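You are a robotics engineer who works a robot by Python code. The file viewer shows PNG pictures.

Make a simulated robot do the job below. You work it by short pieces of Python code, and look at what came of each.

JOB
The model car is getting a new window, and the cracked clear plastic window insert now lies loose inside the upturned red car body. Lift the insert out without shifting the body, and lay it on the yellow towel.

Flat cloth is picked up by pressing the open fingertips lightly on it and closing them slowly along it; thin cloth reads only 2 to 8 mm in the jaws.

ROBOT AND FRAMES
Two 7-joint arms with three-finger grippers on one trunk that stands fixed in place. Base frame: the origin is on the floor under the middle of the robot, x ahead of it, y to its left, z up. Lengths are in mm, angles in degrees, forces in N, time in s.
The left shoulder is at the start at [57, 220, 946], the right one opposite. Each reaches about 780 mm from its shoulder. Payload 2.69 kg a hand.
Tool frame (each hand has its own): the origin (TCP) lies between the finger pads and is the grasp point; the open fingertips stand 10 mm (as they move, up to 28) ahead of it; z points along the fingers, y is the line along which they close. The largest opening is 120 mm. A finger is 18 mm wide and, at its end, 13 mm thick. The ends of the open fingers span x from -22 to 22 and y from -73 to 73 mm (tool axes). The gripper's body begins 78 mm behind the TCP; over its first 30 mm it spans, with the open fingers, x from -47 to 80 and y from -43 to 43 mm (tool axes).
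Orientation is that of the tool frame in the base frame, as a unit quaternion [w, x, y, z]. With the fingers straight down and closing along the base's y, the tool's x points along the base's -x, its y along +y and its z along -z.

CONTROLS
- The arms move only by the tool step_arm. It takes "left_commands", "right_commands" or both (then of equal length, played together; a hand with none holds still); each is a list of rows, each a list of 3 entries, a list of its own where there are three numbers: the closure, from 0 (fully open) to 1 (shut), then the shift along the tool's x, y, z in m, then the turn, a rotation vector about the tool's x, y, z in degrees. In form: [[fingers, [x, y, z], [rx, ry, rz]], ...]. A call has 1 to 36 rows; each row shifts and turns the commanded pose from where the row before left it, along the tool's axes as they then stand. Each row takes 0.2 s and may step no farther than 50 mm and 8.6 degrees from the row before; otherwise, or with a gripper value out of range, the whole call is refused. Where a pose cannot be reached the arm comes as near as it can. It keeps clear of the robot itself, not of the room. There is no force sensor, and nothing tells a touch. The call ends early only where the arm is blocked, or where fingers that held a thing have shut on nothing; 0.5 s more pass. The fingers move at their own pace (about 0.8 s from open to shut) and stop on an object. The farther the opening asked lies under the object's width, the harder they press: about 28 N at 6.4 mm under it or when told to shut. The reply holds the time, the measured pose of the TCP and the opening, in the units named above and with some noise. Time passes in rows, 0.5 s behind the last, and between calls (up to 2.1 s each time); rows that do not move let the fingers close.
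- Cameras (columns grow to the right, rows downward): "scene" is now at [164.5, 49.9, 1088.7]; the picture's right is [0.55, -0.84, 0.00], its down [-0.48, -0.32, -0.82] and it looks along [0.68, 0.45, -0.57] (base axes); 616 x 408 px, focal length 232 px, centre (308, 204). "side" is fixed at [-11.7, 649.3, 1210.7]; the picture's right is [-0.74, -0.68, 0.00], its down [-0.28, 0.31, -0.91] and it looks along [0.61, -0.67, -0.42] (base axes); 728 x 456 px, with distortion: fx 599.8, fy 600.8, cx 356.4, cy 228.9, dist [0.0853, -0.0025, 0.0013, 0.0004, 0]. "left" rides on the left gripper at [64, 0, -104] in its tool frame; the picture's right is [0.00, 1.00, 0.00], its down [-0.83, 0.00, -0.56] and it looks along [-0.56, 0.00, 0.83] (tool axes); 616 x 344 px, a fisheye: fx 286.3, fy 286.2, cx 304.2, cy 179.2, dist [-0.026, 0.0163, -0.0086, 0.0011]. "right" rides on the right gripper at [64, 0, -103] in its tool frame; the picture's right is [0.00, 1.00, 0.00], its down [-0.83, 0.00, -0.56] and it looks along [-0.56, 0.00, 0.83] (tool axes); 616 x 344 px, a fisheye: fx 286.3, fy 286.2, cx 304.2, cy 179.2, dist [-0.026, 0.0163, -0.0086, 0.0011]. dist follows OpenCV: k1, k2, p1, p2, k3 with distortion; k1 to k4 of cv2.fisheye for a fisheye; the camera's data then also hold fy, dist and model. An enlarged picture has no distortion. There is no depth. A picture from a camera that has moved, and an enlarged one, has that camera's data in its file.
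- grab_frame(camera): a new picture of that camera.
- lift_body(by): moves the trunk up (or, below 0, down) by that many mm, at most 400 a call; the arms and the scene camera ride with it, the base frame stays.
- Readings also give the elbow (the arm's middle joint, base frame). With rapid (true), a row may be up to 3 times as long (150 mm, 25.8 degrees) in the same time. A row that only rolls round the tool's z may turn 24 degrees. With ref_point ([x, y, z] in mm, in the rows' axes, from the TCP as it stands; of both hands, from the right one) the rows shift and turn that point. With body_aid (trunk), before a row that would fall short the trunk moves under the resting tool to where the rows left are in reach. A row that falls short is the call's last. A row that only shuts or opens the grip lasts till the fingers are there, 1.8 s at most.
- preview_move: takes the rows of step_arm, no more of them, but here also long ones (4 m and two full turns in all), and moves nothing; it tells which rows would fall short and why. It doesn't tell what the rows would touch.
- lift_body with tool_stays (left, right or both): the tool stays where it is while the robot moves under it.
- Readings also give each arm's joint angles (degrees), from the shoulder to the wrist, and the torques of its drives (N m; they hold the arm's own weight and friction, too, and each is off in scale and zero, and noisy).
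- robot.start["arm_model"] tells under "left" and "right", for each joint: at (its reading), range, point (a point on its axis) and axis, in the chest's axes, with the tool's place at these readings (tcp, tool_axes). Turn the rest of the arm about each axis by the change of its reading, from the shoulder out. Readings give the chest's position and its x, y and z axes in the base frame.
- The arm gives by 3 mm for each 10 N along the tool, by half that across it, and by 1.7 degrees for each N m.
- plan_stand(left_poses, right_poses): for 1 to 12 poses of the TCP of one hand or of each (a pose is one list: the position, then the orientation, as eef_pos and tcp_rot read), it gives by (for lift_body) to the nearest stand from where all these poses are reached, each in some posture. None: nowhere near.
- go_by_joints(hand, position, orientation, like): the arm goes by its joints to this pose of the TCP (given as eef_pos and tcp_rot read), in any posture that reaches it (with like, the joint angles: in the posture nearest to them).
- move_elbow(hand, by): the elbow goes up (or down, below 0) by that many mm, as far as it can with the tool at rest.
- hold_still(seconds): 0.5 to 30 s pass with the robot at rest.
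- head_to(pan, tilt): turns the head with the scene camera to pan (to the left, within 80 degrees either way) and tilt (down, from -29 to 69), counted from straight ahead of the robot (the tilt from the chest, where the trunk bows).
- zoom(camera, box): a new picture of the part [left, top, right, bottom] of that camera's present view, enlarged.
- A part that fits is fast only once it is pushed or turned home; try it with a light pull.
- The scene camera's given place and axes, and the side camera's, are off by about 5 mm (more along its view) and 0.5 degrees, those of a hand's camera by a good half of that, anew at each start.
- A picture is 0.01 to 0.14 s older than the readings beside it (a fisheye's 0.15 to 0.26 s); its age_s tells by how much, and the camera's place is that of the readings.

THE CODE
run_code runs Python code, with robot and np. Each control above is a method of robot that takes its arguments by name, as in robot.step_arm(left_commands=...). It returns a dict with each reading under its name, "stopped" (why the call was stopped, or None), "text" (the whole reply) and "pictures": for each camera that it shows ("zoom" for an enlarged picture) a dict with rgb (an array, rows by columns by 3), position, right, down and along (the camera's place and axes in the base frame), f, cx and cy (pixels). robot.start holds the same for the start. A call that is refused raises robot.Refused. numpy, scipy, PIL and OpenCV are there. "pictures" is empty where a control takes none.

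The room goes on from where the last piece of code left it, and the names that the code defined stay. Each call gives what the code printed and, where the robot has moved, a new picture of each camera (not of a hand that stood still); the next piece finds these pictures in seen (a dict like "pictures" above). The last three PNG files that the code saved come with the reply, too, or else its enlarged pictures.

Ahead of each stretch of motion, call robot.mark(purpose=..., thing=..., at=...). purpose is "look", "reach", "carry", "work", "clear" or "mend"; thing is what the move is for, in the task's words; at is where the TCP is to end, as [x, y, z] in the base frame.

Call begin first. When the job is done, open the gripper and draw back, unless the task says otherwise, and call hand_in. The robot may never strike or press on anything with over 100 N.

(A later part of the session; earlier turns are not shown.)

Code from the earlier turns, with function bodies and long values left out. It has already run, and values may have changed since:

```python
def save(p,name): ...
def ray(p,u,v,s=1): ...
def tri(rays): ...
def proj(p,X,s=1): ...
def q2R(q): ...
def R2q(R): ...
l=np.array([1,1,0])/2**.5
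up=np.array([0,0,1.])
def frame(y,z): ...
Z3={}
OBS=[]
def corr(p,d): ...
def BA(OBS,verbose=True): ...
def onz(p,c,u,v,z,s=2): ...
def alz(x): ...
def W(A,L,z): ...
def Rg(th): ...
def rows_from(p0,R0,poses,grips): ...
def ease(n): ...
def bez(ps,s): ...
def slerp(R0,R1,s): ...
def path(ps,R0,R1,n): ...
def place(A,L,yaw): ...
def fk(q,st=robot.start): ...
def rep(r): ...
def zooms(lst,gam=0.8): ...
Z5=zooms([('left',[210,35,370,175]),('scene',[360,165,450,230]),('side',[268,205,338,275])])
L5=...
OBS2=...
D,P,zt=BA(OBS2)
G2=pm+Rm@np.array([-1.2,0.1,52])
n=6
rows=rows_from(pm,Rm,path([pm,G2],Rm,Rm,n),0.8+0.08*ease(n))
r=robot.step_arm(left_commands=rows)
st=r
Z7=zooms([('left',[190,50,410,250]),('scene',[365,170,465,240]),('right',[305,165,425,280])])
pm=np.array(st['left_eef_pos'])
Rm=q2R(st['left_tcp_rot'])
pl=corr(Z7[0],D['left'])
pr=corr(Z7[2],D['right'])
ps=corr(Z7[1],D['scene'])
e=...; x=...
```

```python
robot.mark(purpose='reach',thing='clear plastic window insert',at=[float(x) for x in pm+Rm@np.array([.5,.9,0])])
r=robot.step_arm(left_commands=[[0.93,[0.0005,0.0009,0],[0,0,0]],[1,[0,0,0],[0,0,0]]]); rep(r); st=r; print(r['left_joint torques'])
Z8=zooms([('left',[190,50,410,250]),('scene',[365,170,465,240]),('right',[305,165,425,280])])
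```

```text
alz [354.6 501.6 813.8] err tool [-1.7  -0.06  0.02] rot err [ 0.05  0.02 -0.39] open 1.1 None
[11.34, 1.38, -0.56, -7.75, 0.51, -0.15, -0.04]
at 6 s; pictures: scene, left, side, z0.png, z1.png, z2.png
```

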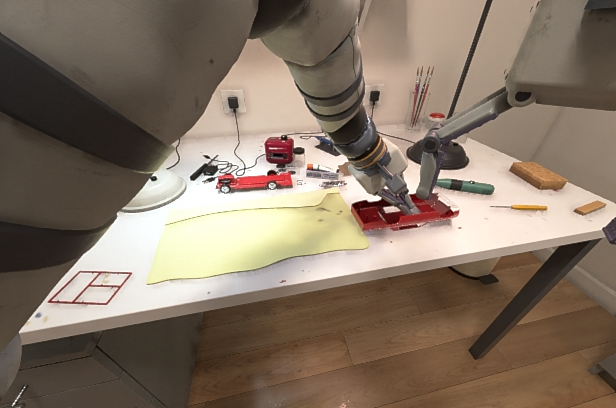

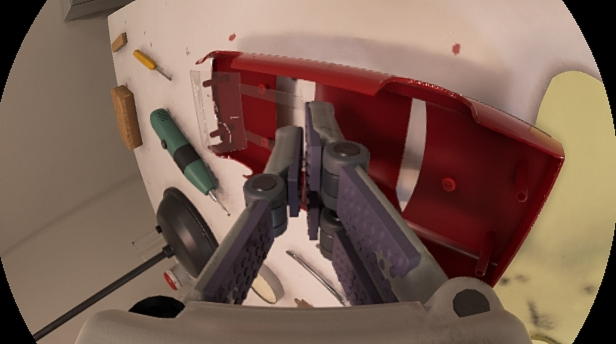

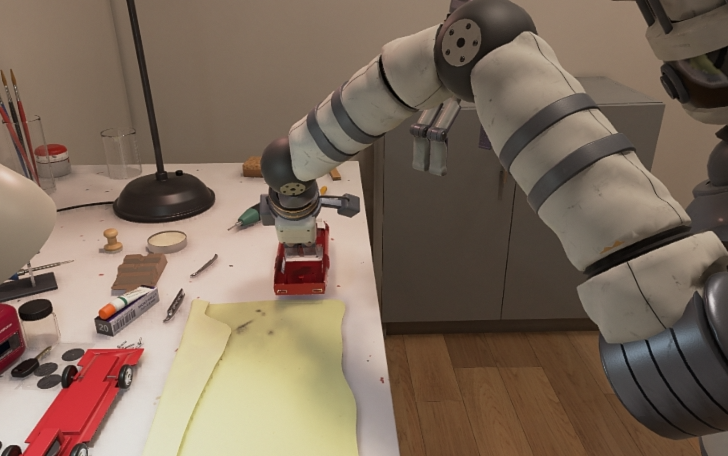

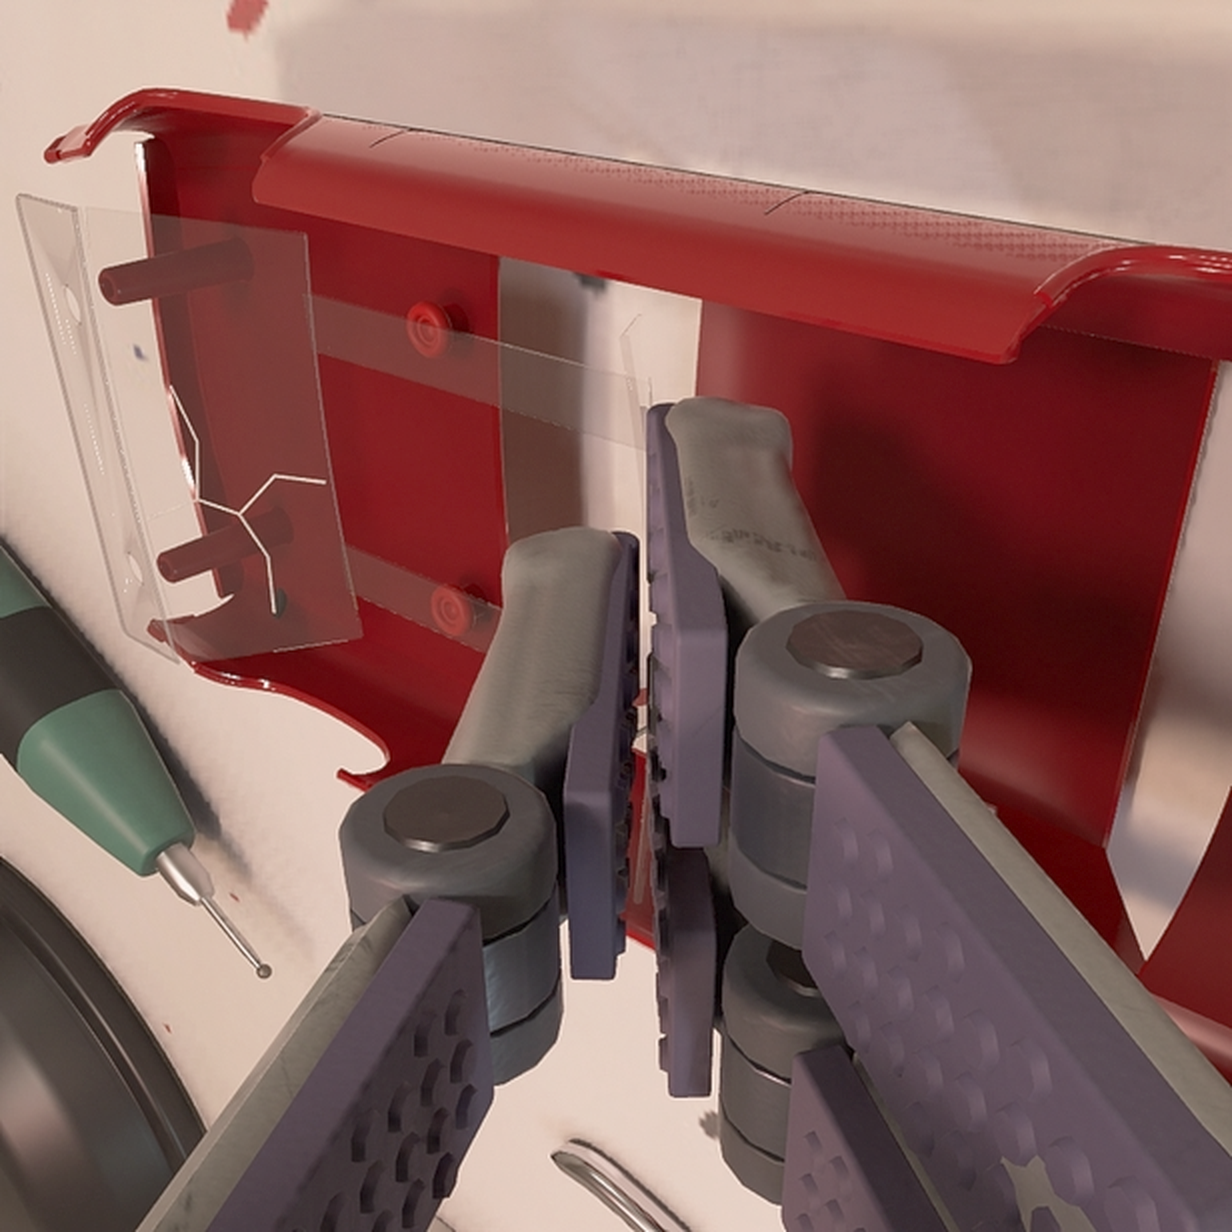

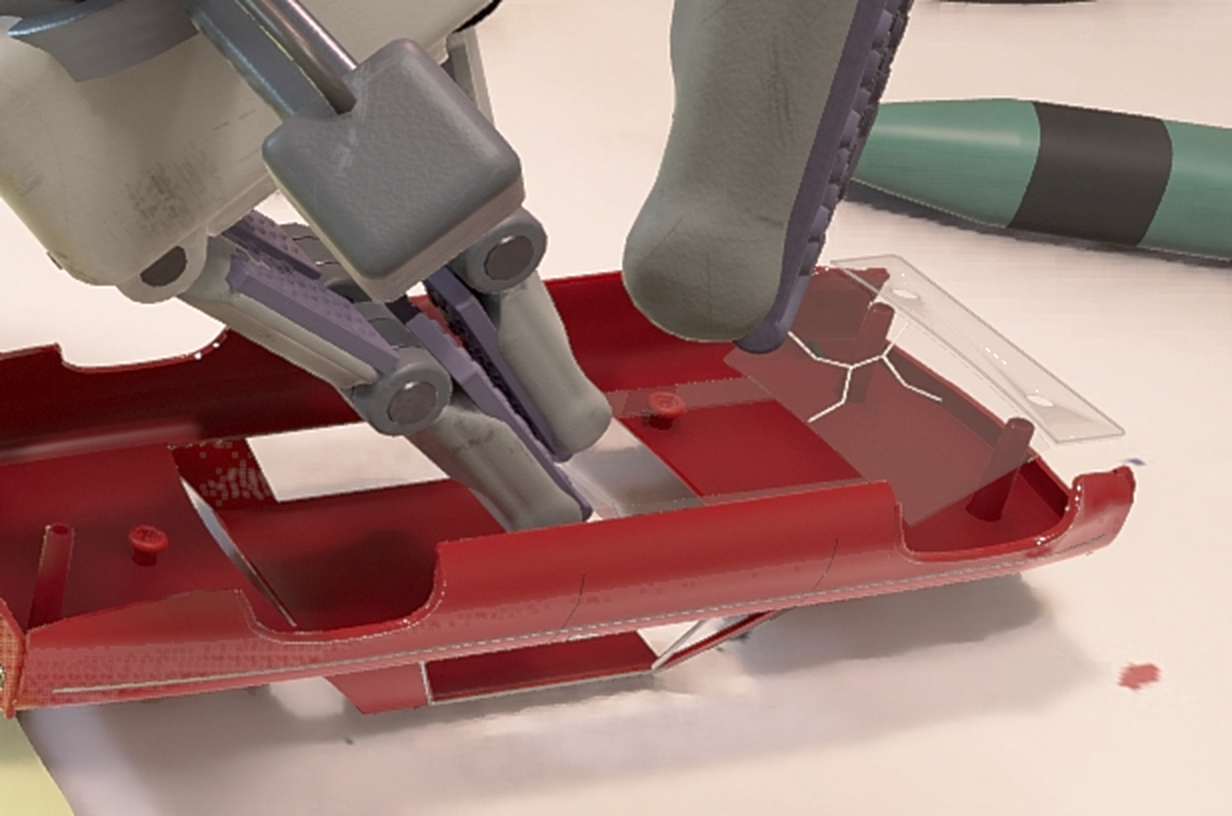

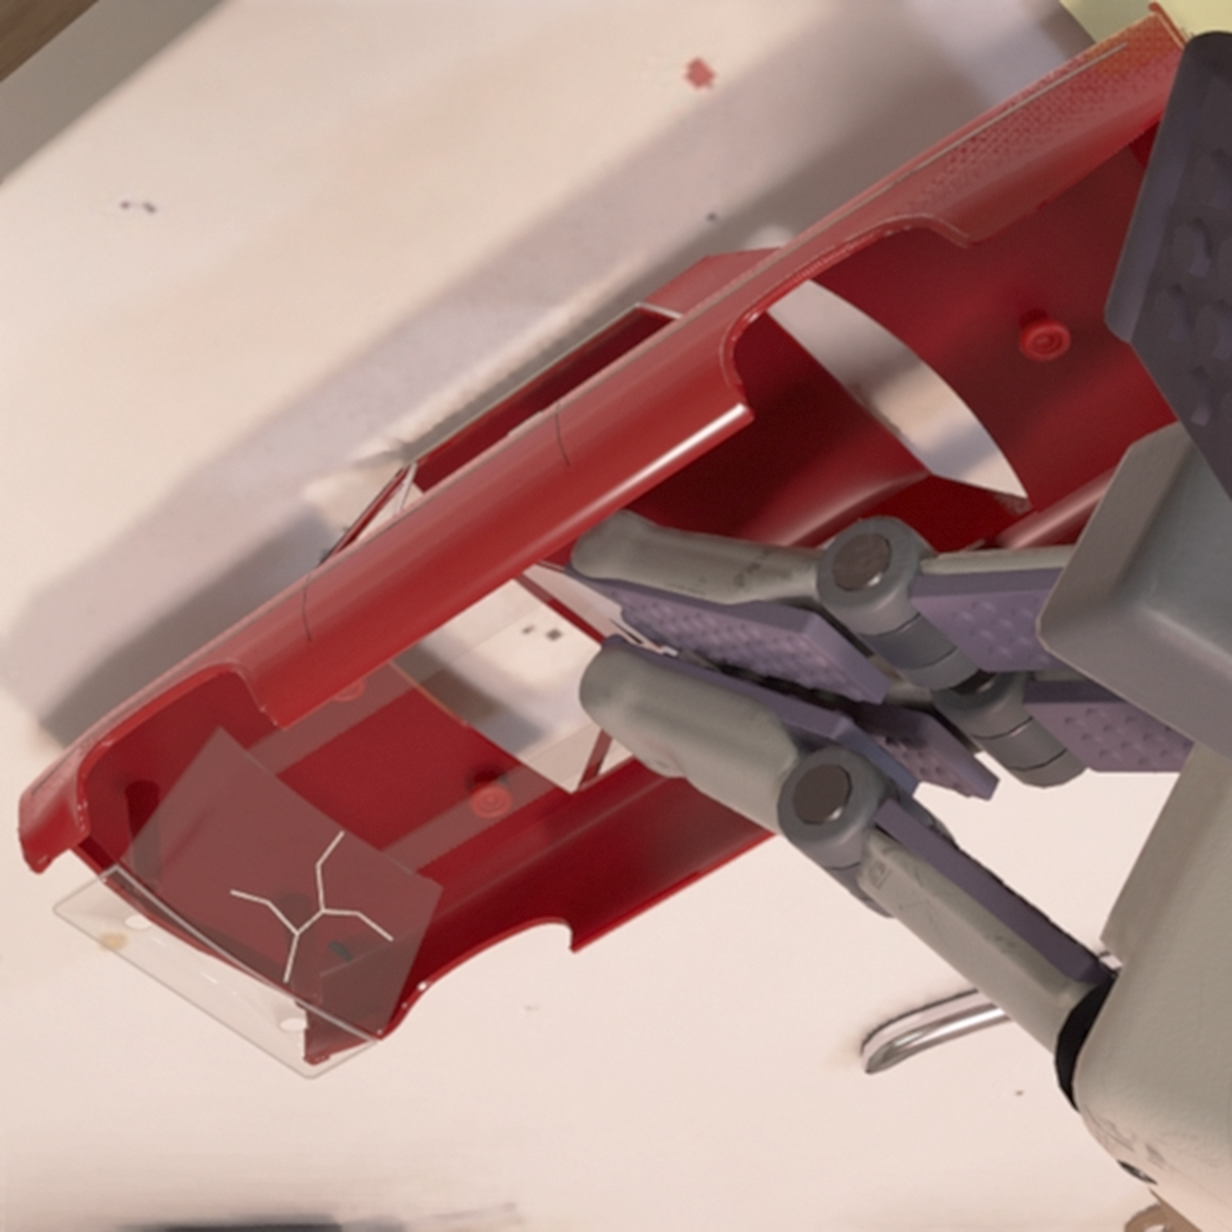

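```python
Gm=np.array(st['left_eef_pos']);Rm=q2R(st['left_tcp_rot']);cmdR=Rm.copy()
UP=Gm+52*up-0.7*l
robot.mark(purpose='carry',thing='clear plastic window insert',at=[float(x) for x in UP])
n=7
r=robot.step_arm(left_commands=rows_from(Gm,Rm,path([Gm,UP],Rm,Rm,n),[1]*n)); cmdP=UP; rep(r); st=r
print(r['left_joint angles'],r['left_elbow'])
Z9=zooms([('left',[190,50,410,250]),('scene',[365,160,475,240]),('right',[305,175,445,310])])
```

```text
alz [354.5 498.7 866.4] err tool [ 2.2  -0.33 -0.51] rot err [-0.11 -0.08 -0.08] open 1.1 None
[169.2, -14.2, -13.7, 84.0, 70.5, -47.6, 2.2] [259.7, 153.4, 1145.5]
at 8 s; pictures: scene, left, side, z0.png, z1.png, z2.png
```

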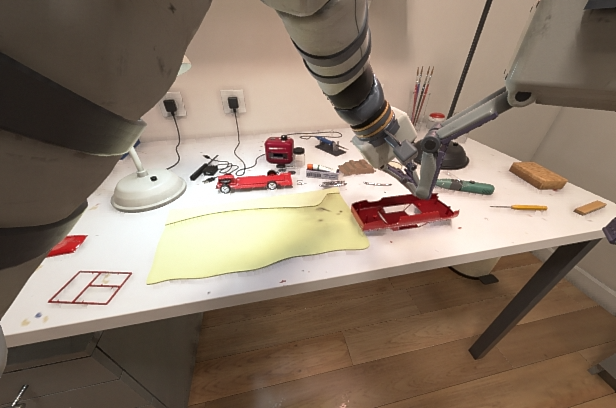

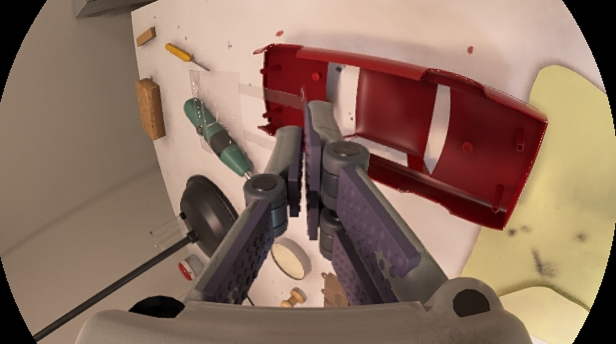

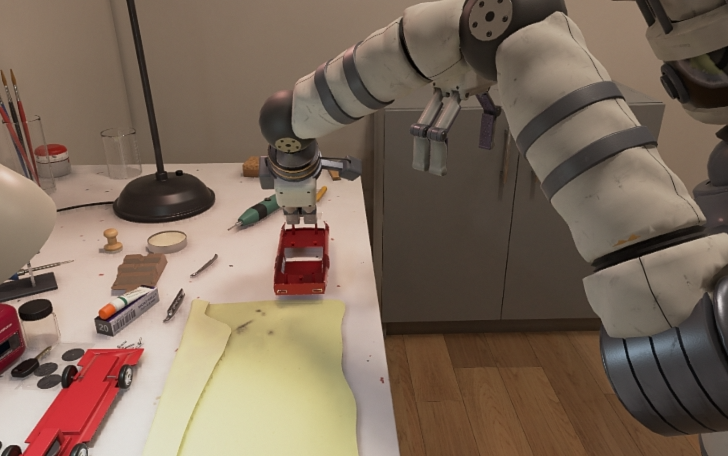

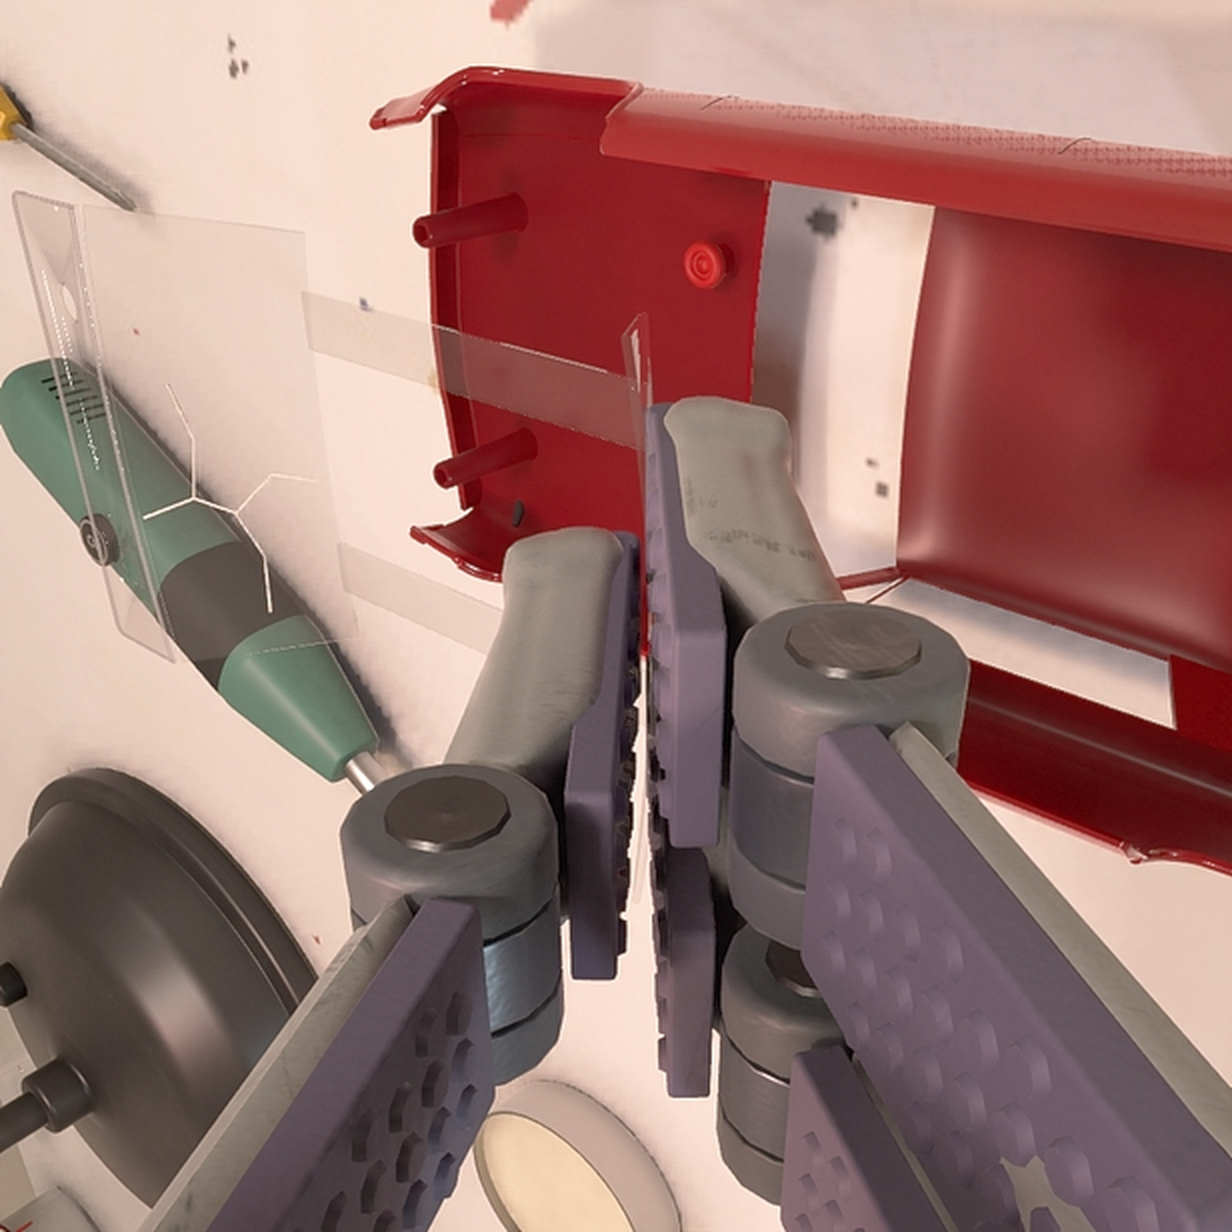

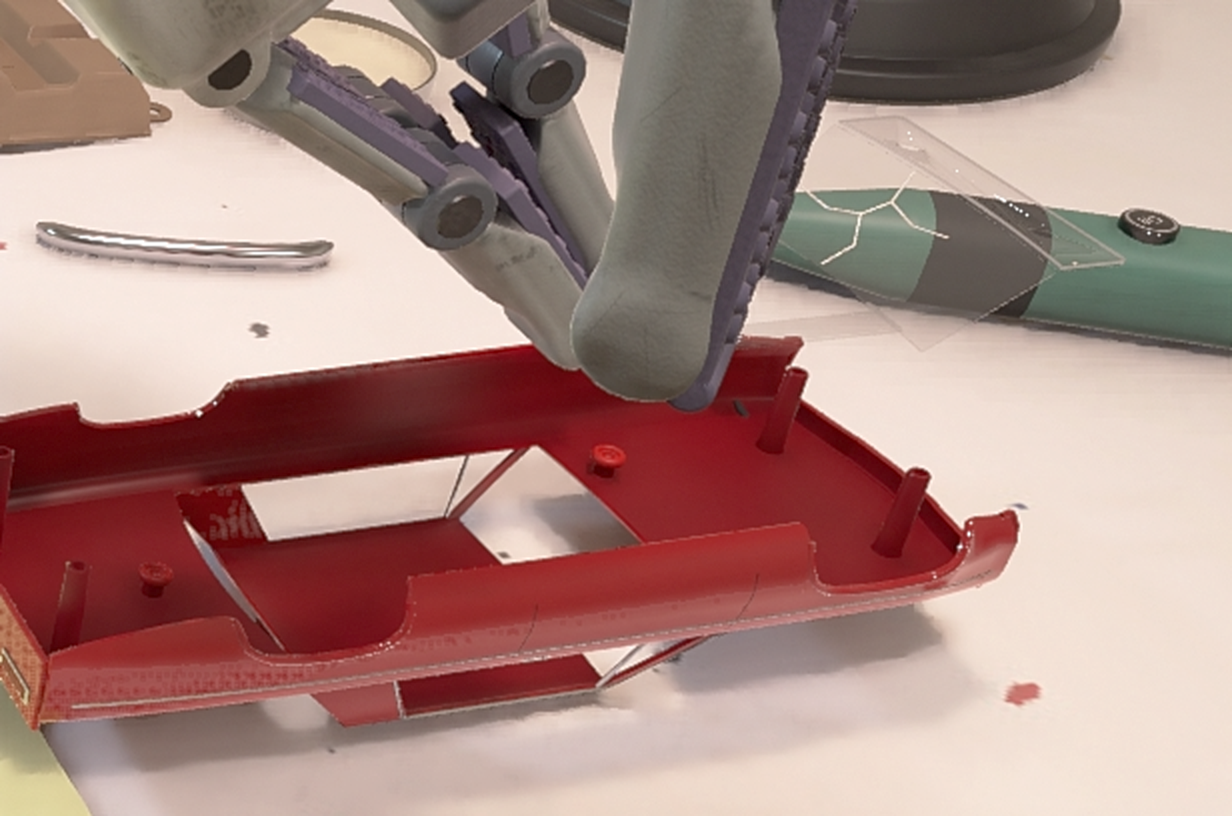

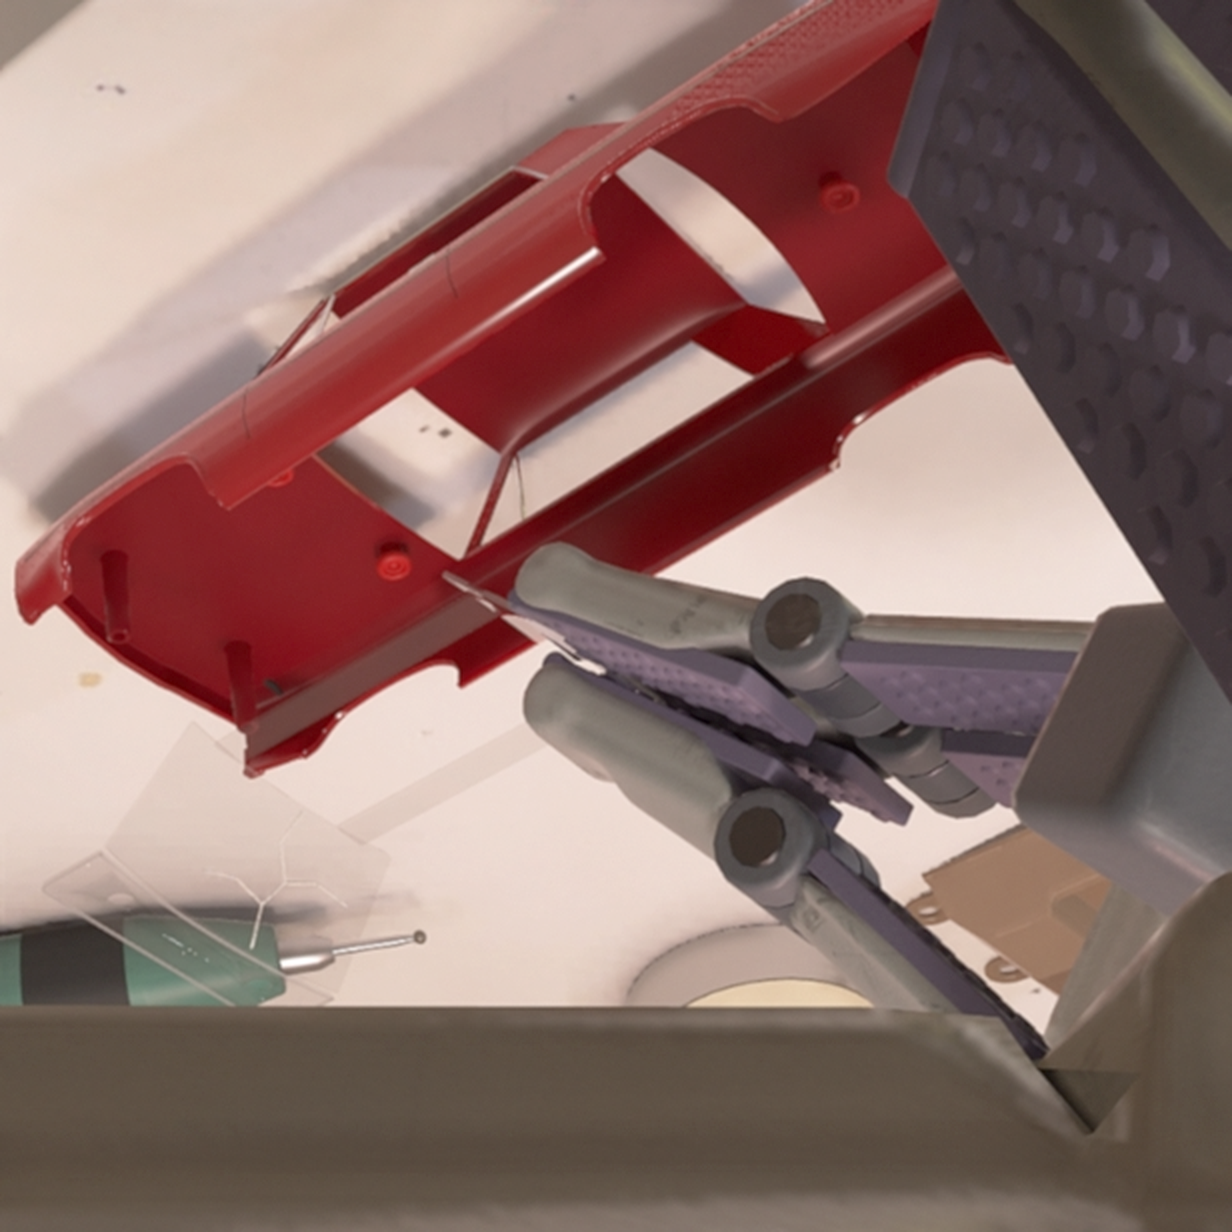

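```python
pm=np.array(st['left_eef_pos']);Rm=q2R(st['left_tcp_rot'])
pl=corr(Z9[0],D['left']);pr=corr(Z9[2],D['right']);ps=corr(Z9[1],D['scene'])
for k,uv in {'archR':(601,152),'t_s1':(822,221),'t_s2':(882,489)}.items(): print(k,(proj(pl,P[k],2)-uv).round(1))
H={}
for nm,rs in {'paneBR':[ray(pl,304,233,2),ray(pr,194,722,2),ray(ps,922,351,2)],
 'paneBL':[ray(pl,357,637,2),ray(pr,390,857,2)],
 'tab_farR':[ray(pl,13,191,2),ray(pr,41,888,2),ray(ps,1126,262,2)],
 'crack1':[ray(pl,236,511,2),ray(pr,285,882,2),ray(ps,861,213,2)],
 'rearBR':[ray(pl,642,313,2),ray(pr,443,574,2)]}.items():
    x,e=tri(rs);H[nm]=Rm.T@(x-pm);print(nm,H[nm].round(1),alz(x),'dz',round(x[2]-pm[2],1),e)
HOV=W(88,520,760.5+30+10)
ps_=path([pm,W(200,508,868),W(88,520,875),HOV],Rm,Rm,15)
for p_,_ in ps_: print(alz(p_),'tab end',alz(p_+Rm@H['tab_farR'])[[0,2]],'pane bottom',alz(p_+Rm@H['paneBR'])[[0,2]])
rows=rows_from(pm,Rm,ps_,[1]*15)
more=rows_from(HOV,Rm,[(HOV-10*up,Rm),(HOV-10*up-25*Rm[:,2],Rm),(HOV-10*up-50*Rm[:,2]+20*up,Rm),(HOV-10*up-50*Rm[:,2]+60*up,Rm),(HOV-10*up-50*Rm[:,2]+90*up,Rm)],[1]*5)
print(robot.preview_move(left_commands=rows+more)['text'])
```

```text
archR [ -9.5 -13.6]
t_s1 [-8.1 -9.6]
t_s2 [ -9.5 -11.3]
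paneBR [ 25.9 -41.   74.6] [434.  473.1 835.5] dz -30.9 [0.4, 0.5, 0.8]
paneBL [-30.4 -40.9  76.2] [434.7 529.4 834.1] dz -32.3 [0.3, 0.3]
tab_farR [ 29.2 -78.9  83.4] [468.7 469.9 853. ] dz -13.4 [0.2, 0.5, 0.6]
crack1 [-10.2 -55.4  75.1] [445.2 509.3 844.2] dz -22.2 [0.4, 0.5, 0.8]
rearBR [25.5  0.7 38.5] [378.8 473.2 836.4] dz -30.0 [0.1, 0.1]
[349.5 499.  866.5] tab end [463.6 853. ] pane bottom [429.  835.5]
[334.7 499.9 866.6] tab end [448.9 853.2] pane bottom [414.2 835.7]
[311.5 501.4 866.9] tab end [425.6 853.5] pane bottom [391. 836.]
[281.7 503.4 867.2] tab end [395.8 853.8] pane bottom [361.1 836.3]
[247.7 505.9 867.3] tab end [361.8 853.8] pane bottom [327.2 836.3]
[212.5 508.7 866.4] tab end [326.6 853. ] pane bottom [291.9 835.5]
[178.8 511.5 864. ] tab end [292.9 850.6] pane bottom [258.2 833.1]
[149.1 514.1 859.4] tab end [263.3 845.9] pane bottom [228.6 828.4]
[125.2 516.3 852.1] tab end [239.4 838.7] pane bottom [204.7 821.2]
[107.9 518.  842.5] tab end [222.1 829. ] pane bottom [187.4 811.5]
[ 96.9 519.1 831.2] tab end [211.  817.8] pane bottom [176.3 800.2]
[ 91.  519.7 819.7] tab end [205.1 806.3] pane bottom [170.5 788.7]
[ 88.6 519.9 809.7] tab end [202.8 796.3] pane bottom [168.1 778.8]
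[ 88.  520.  802.9] tab end [202.2 789.5] pane bottom [167.5 772. ]
[ 88.  520.  800.5] tab end [202.1 787.1] pane bottom [167.5 769.6]
every row is in reach
at 8 s; pictures: scene, side
```

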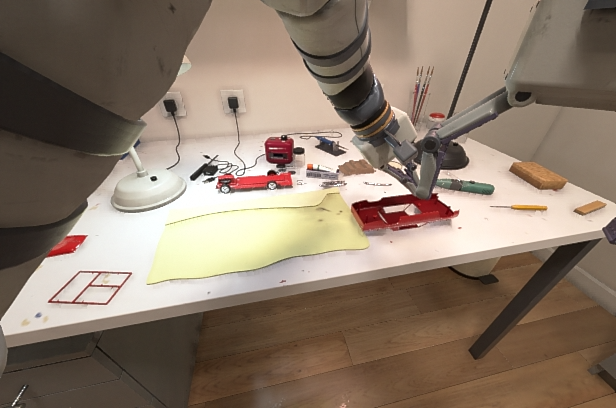

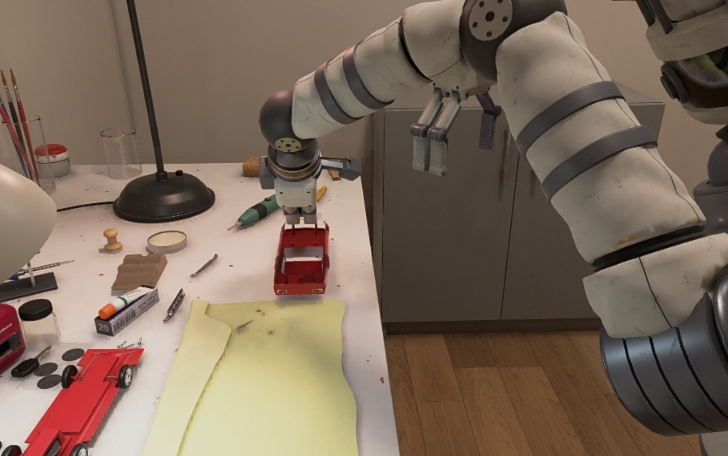

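```python
robot.mark(purpose='carry',thing='clear plastic window insert',at=[float(x) for x in HOV])
r=robot.step_arm(left_commands=rows); cmdP=HOV; rep(r); st=r
print(r['text'])
ZA=zooms([('left',[190,50,410,250]),('scene',[240,180,350,260]),('side',[215,300,355,420])])
```

```text
alz [ 88.8 522.1 800.7] err tool [-2.13 -0.76  0.37] rot err [-0.12  0.42  0.23] open 1.1 None
time_s: 10.8
left_eef_pos: [432.0, 306.4, 800.7]
left_tcp_rot: [0.128, -0.358, 0.869, -0.316]
left_opening: 1.1
left_joint angles: [161.3, -9.5, -52.9, 118.9, 88.6, -80.0, -52.1]
left_joint torques: [8.74, -1.67, -2.14, -4.09, 0.51, -0.53, -0.08]
left_elbow: [285.6, 195.4, 1127.5]
right_eef_pos: [405.1, -6.5, 969.4]
right_tcp_rot: [0.0, -0.001, 1.0, 0.001]
right_opening: 120.0
right_joint angles: [169.6, 6.4, 66.5, 76.0, -38.2, -90.8, 58.9]
right_joint torques: [9.88, 1.98, 4.6, -4.41, 0.03, -0.06, -0.07]
right_elbow: [251.3, -227.5, 1161.7]
left joints allow a turn about the tool's z of: [120.0, -220.0]
trunk travel left (down, up): [-318.0, 120.0]
chest position: [39.5, 0.7, 954.3]
chest axes: [[0.8736, 0.0, -0.4866], [0.0, 1.0, 0.0], [0.4866, 0.0, 0.8736]]
head pan, tilt: [33.3, 35.1]
at 11 s; pictures: scene, left, side, z0.png, z1.png, z2.png
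```

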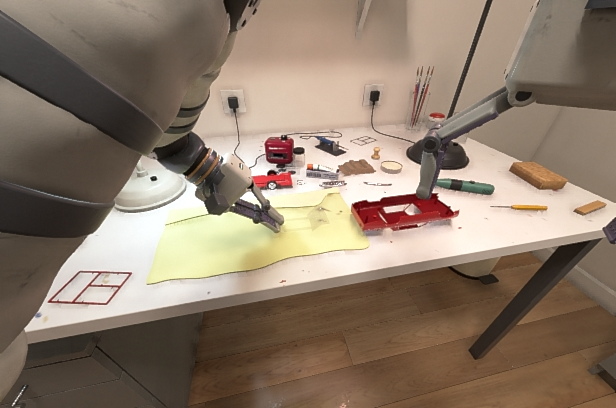

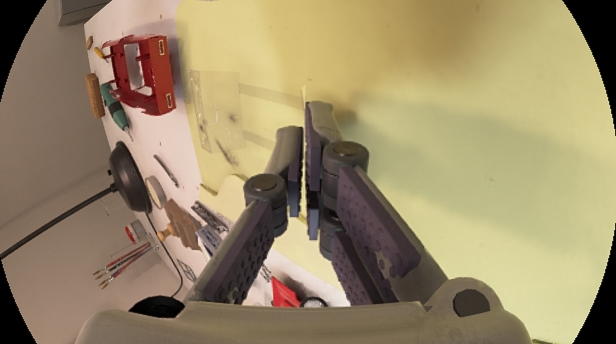

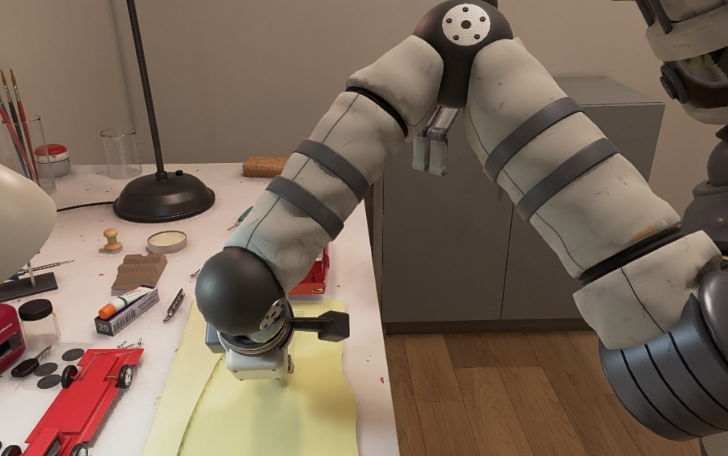

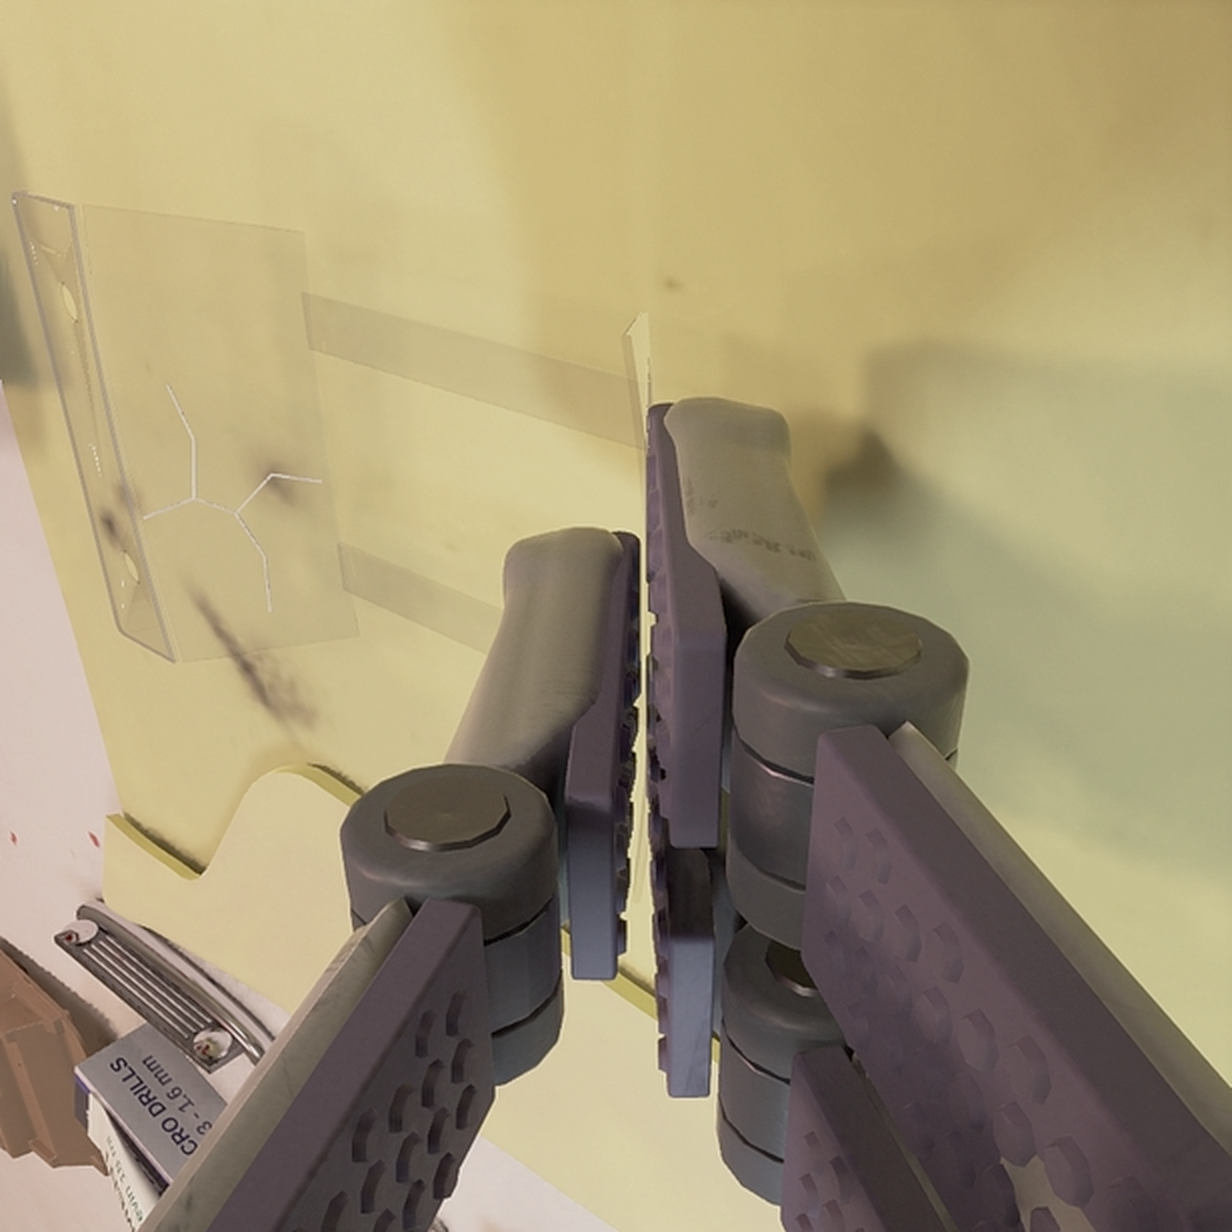

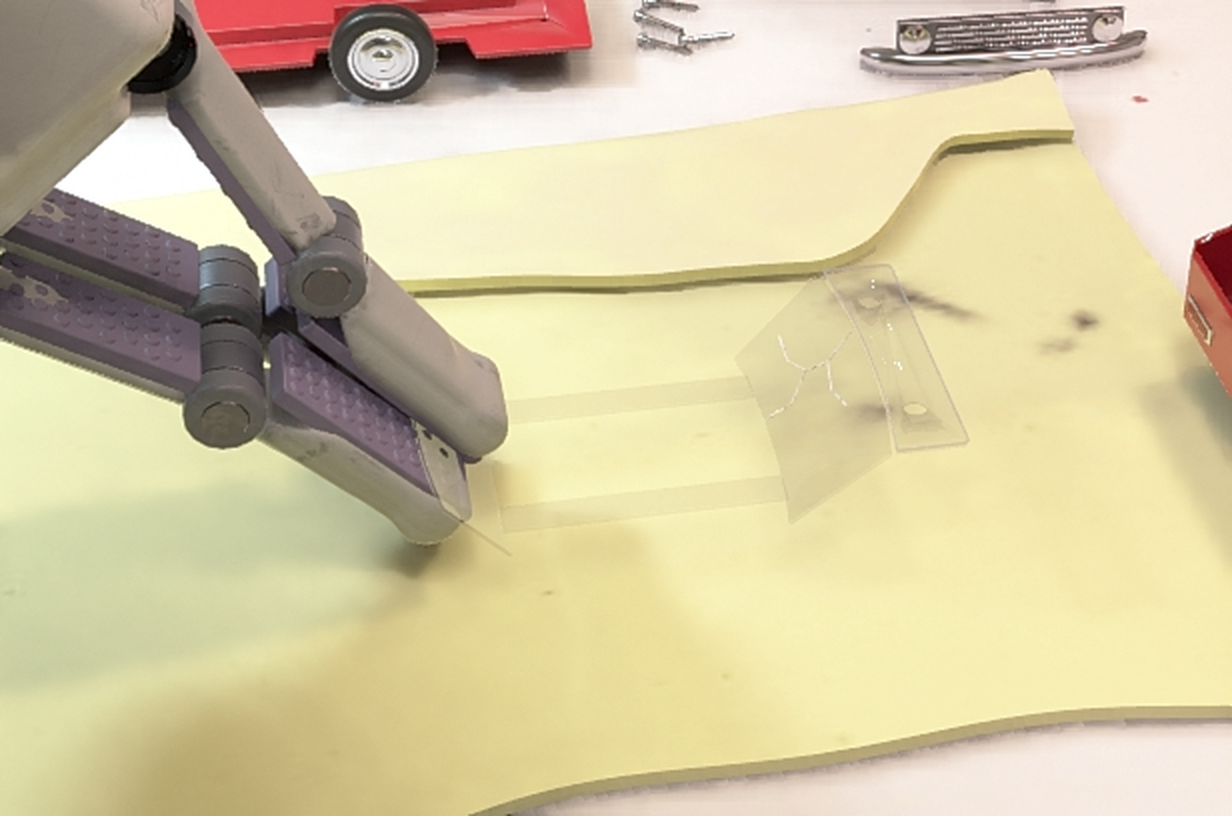

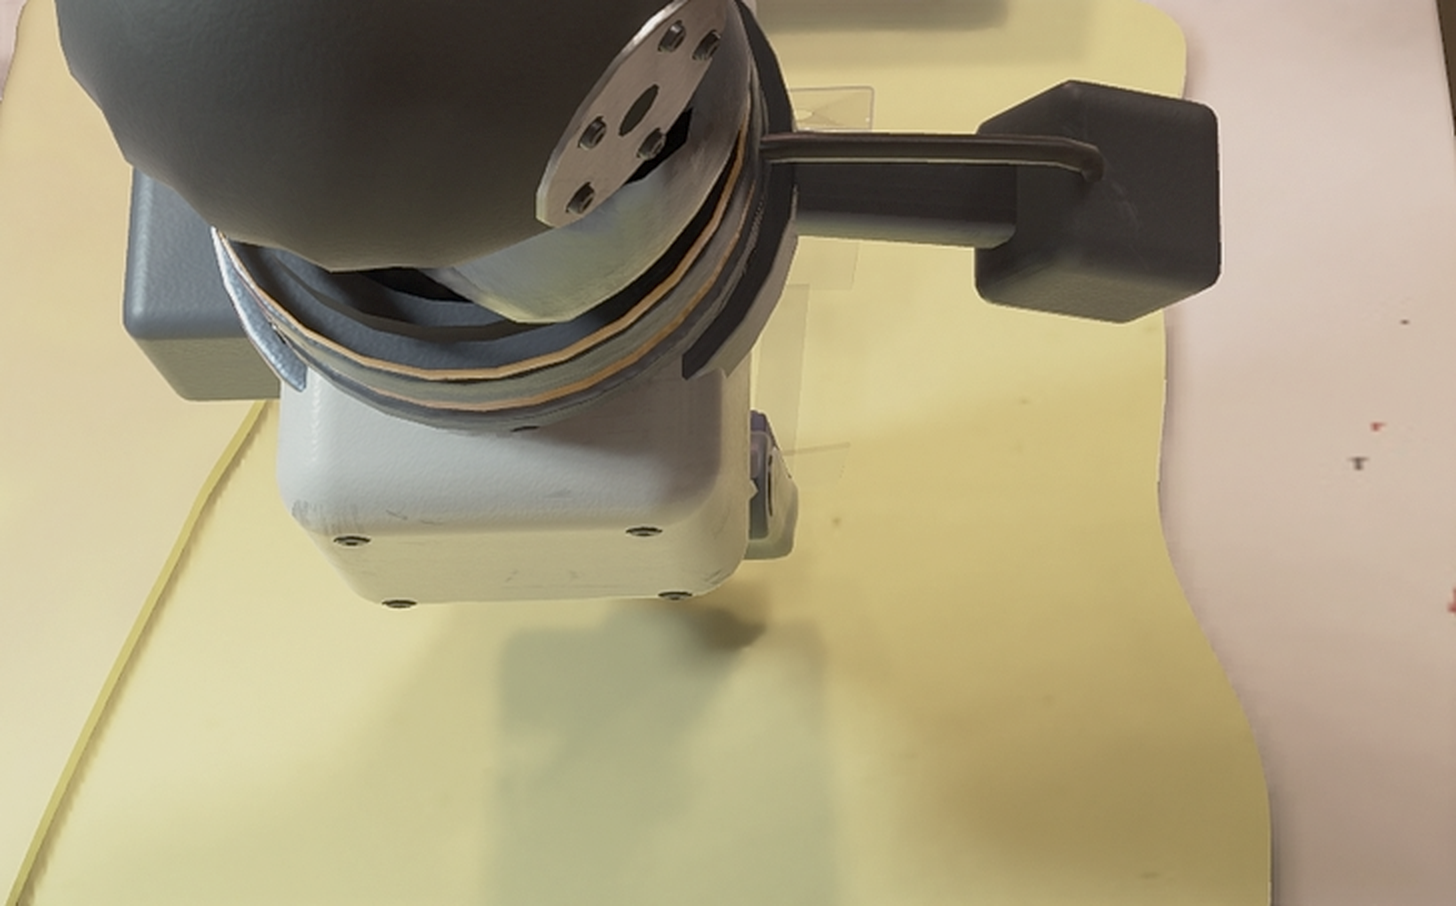

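```python
pm=np.array(st['left_eef_pos']);Rm=q2R(st['left_tcp_rot'])
pl=corr(ZA[0],D['left']);ps=corr(ZA[1],D['scene']);pd=corr(ZA[2],D['side'])
for nm,rs in {'speck':[ray(pl,673,285,2),ray(ps,548,593,2),ray(pd,837,521,2)],
 'paneBR':[ray(pl,304,233,2),ray(ps,790,524,2),ray(pd,853,288,2)],
 'paneBL':[ray(pl,357,637,2),ray(ps,734,358,2)],
 'tab_farR':[ray(pl,12,191,2),ray(ps,970,443,2),ray(pd,874,86,2)],
 'rearBR':[ray(pl,644,313,2),ray(ps,511,555,2),ray(pd,838,488,2)]}.items():
    x,e=tri(rs);print(nm,alz(x),e, alz(tri(rs[1:])[0]) if len(rs)>2 else '')
# lower fingertip outline on the plane x_tool=20
for uv in [(440,542),(425,545),(410,539),(455,530)]:
    o,d=ray(ps,*uv,2);ot=Rm.T@(o-pm);dt=Rm.T@d;t=(21-ot[0])/dt[0];print((ot+dt*t).round(1),alz(o+d*t))
```

```text
speck [116.8 495.7 760.8] [1.1, 0.5, 0.7] [116.3 496.  760.3]
paneBR [164.6 494.7 771.3] [1.3, 0.7, 0.7] [164.4 494.9 770.5]
paneBL [164.1 547.4 772.3] [0.8, 0.8] 
tab_farR [199.  491.6 788.5] [1.2, 0.7, 0.7] [199.1 491.9 787.5]
rearBR [110.2 495.  772.7] [1.6, 0.6, 1.1] [109.6 495.2 772. ]
[21.  11.7 26.5] [ 96.7 501.  772.9]
[21.  14.1 24.8] [ 93.8 501.  772.7]
[21.  14.8 21.5] [ 91.1 501.  774.7]
[21.   7.7 26.5] [ 99.8 501.  775.4]
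at 11 s; pictures: none, as the robot has not moved
```

```python
DN=pm-9.7*up
robot.mark(purpose='carry',thing='clear plastic window insert',at=[float(x) for x in DN])
r=robot.step_arm(left_commands=rows_from(pm,Rm,path([pm,DN],Rm,Rm,4),[1]*4)); cmdP=DN;cmdR=Rm; rep(r); st=r
print(r['left_joint torques'])
ZB=zooms([('left',[190,50,410,250]),('scene',[240,180,350,260]),('side',[215,300,355,420])],1.3)
```

```text
alz [ 88.  522.6 790.8] err tool [-0.49  0.73 -0.35] rot err [0. 0. 0.] open 1.1 None
[9.11, -2.43, -1.85, -3.73, 0.44, -0.5, -0.1]
at 12 s; pictures: scene, left, side, z0.png, z1.png, z2.png
```

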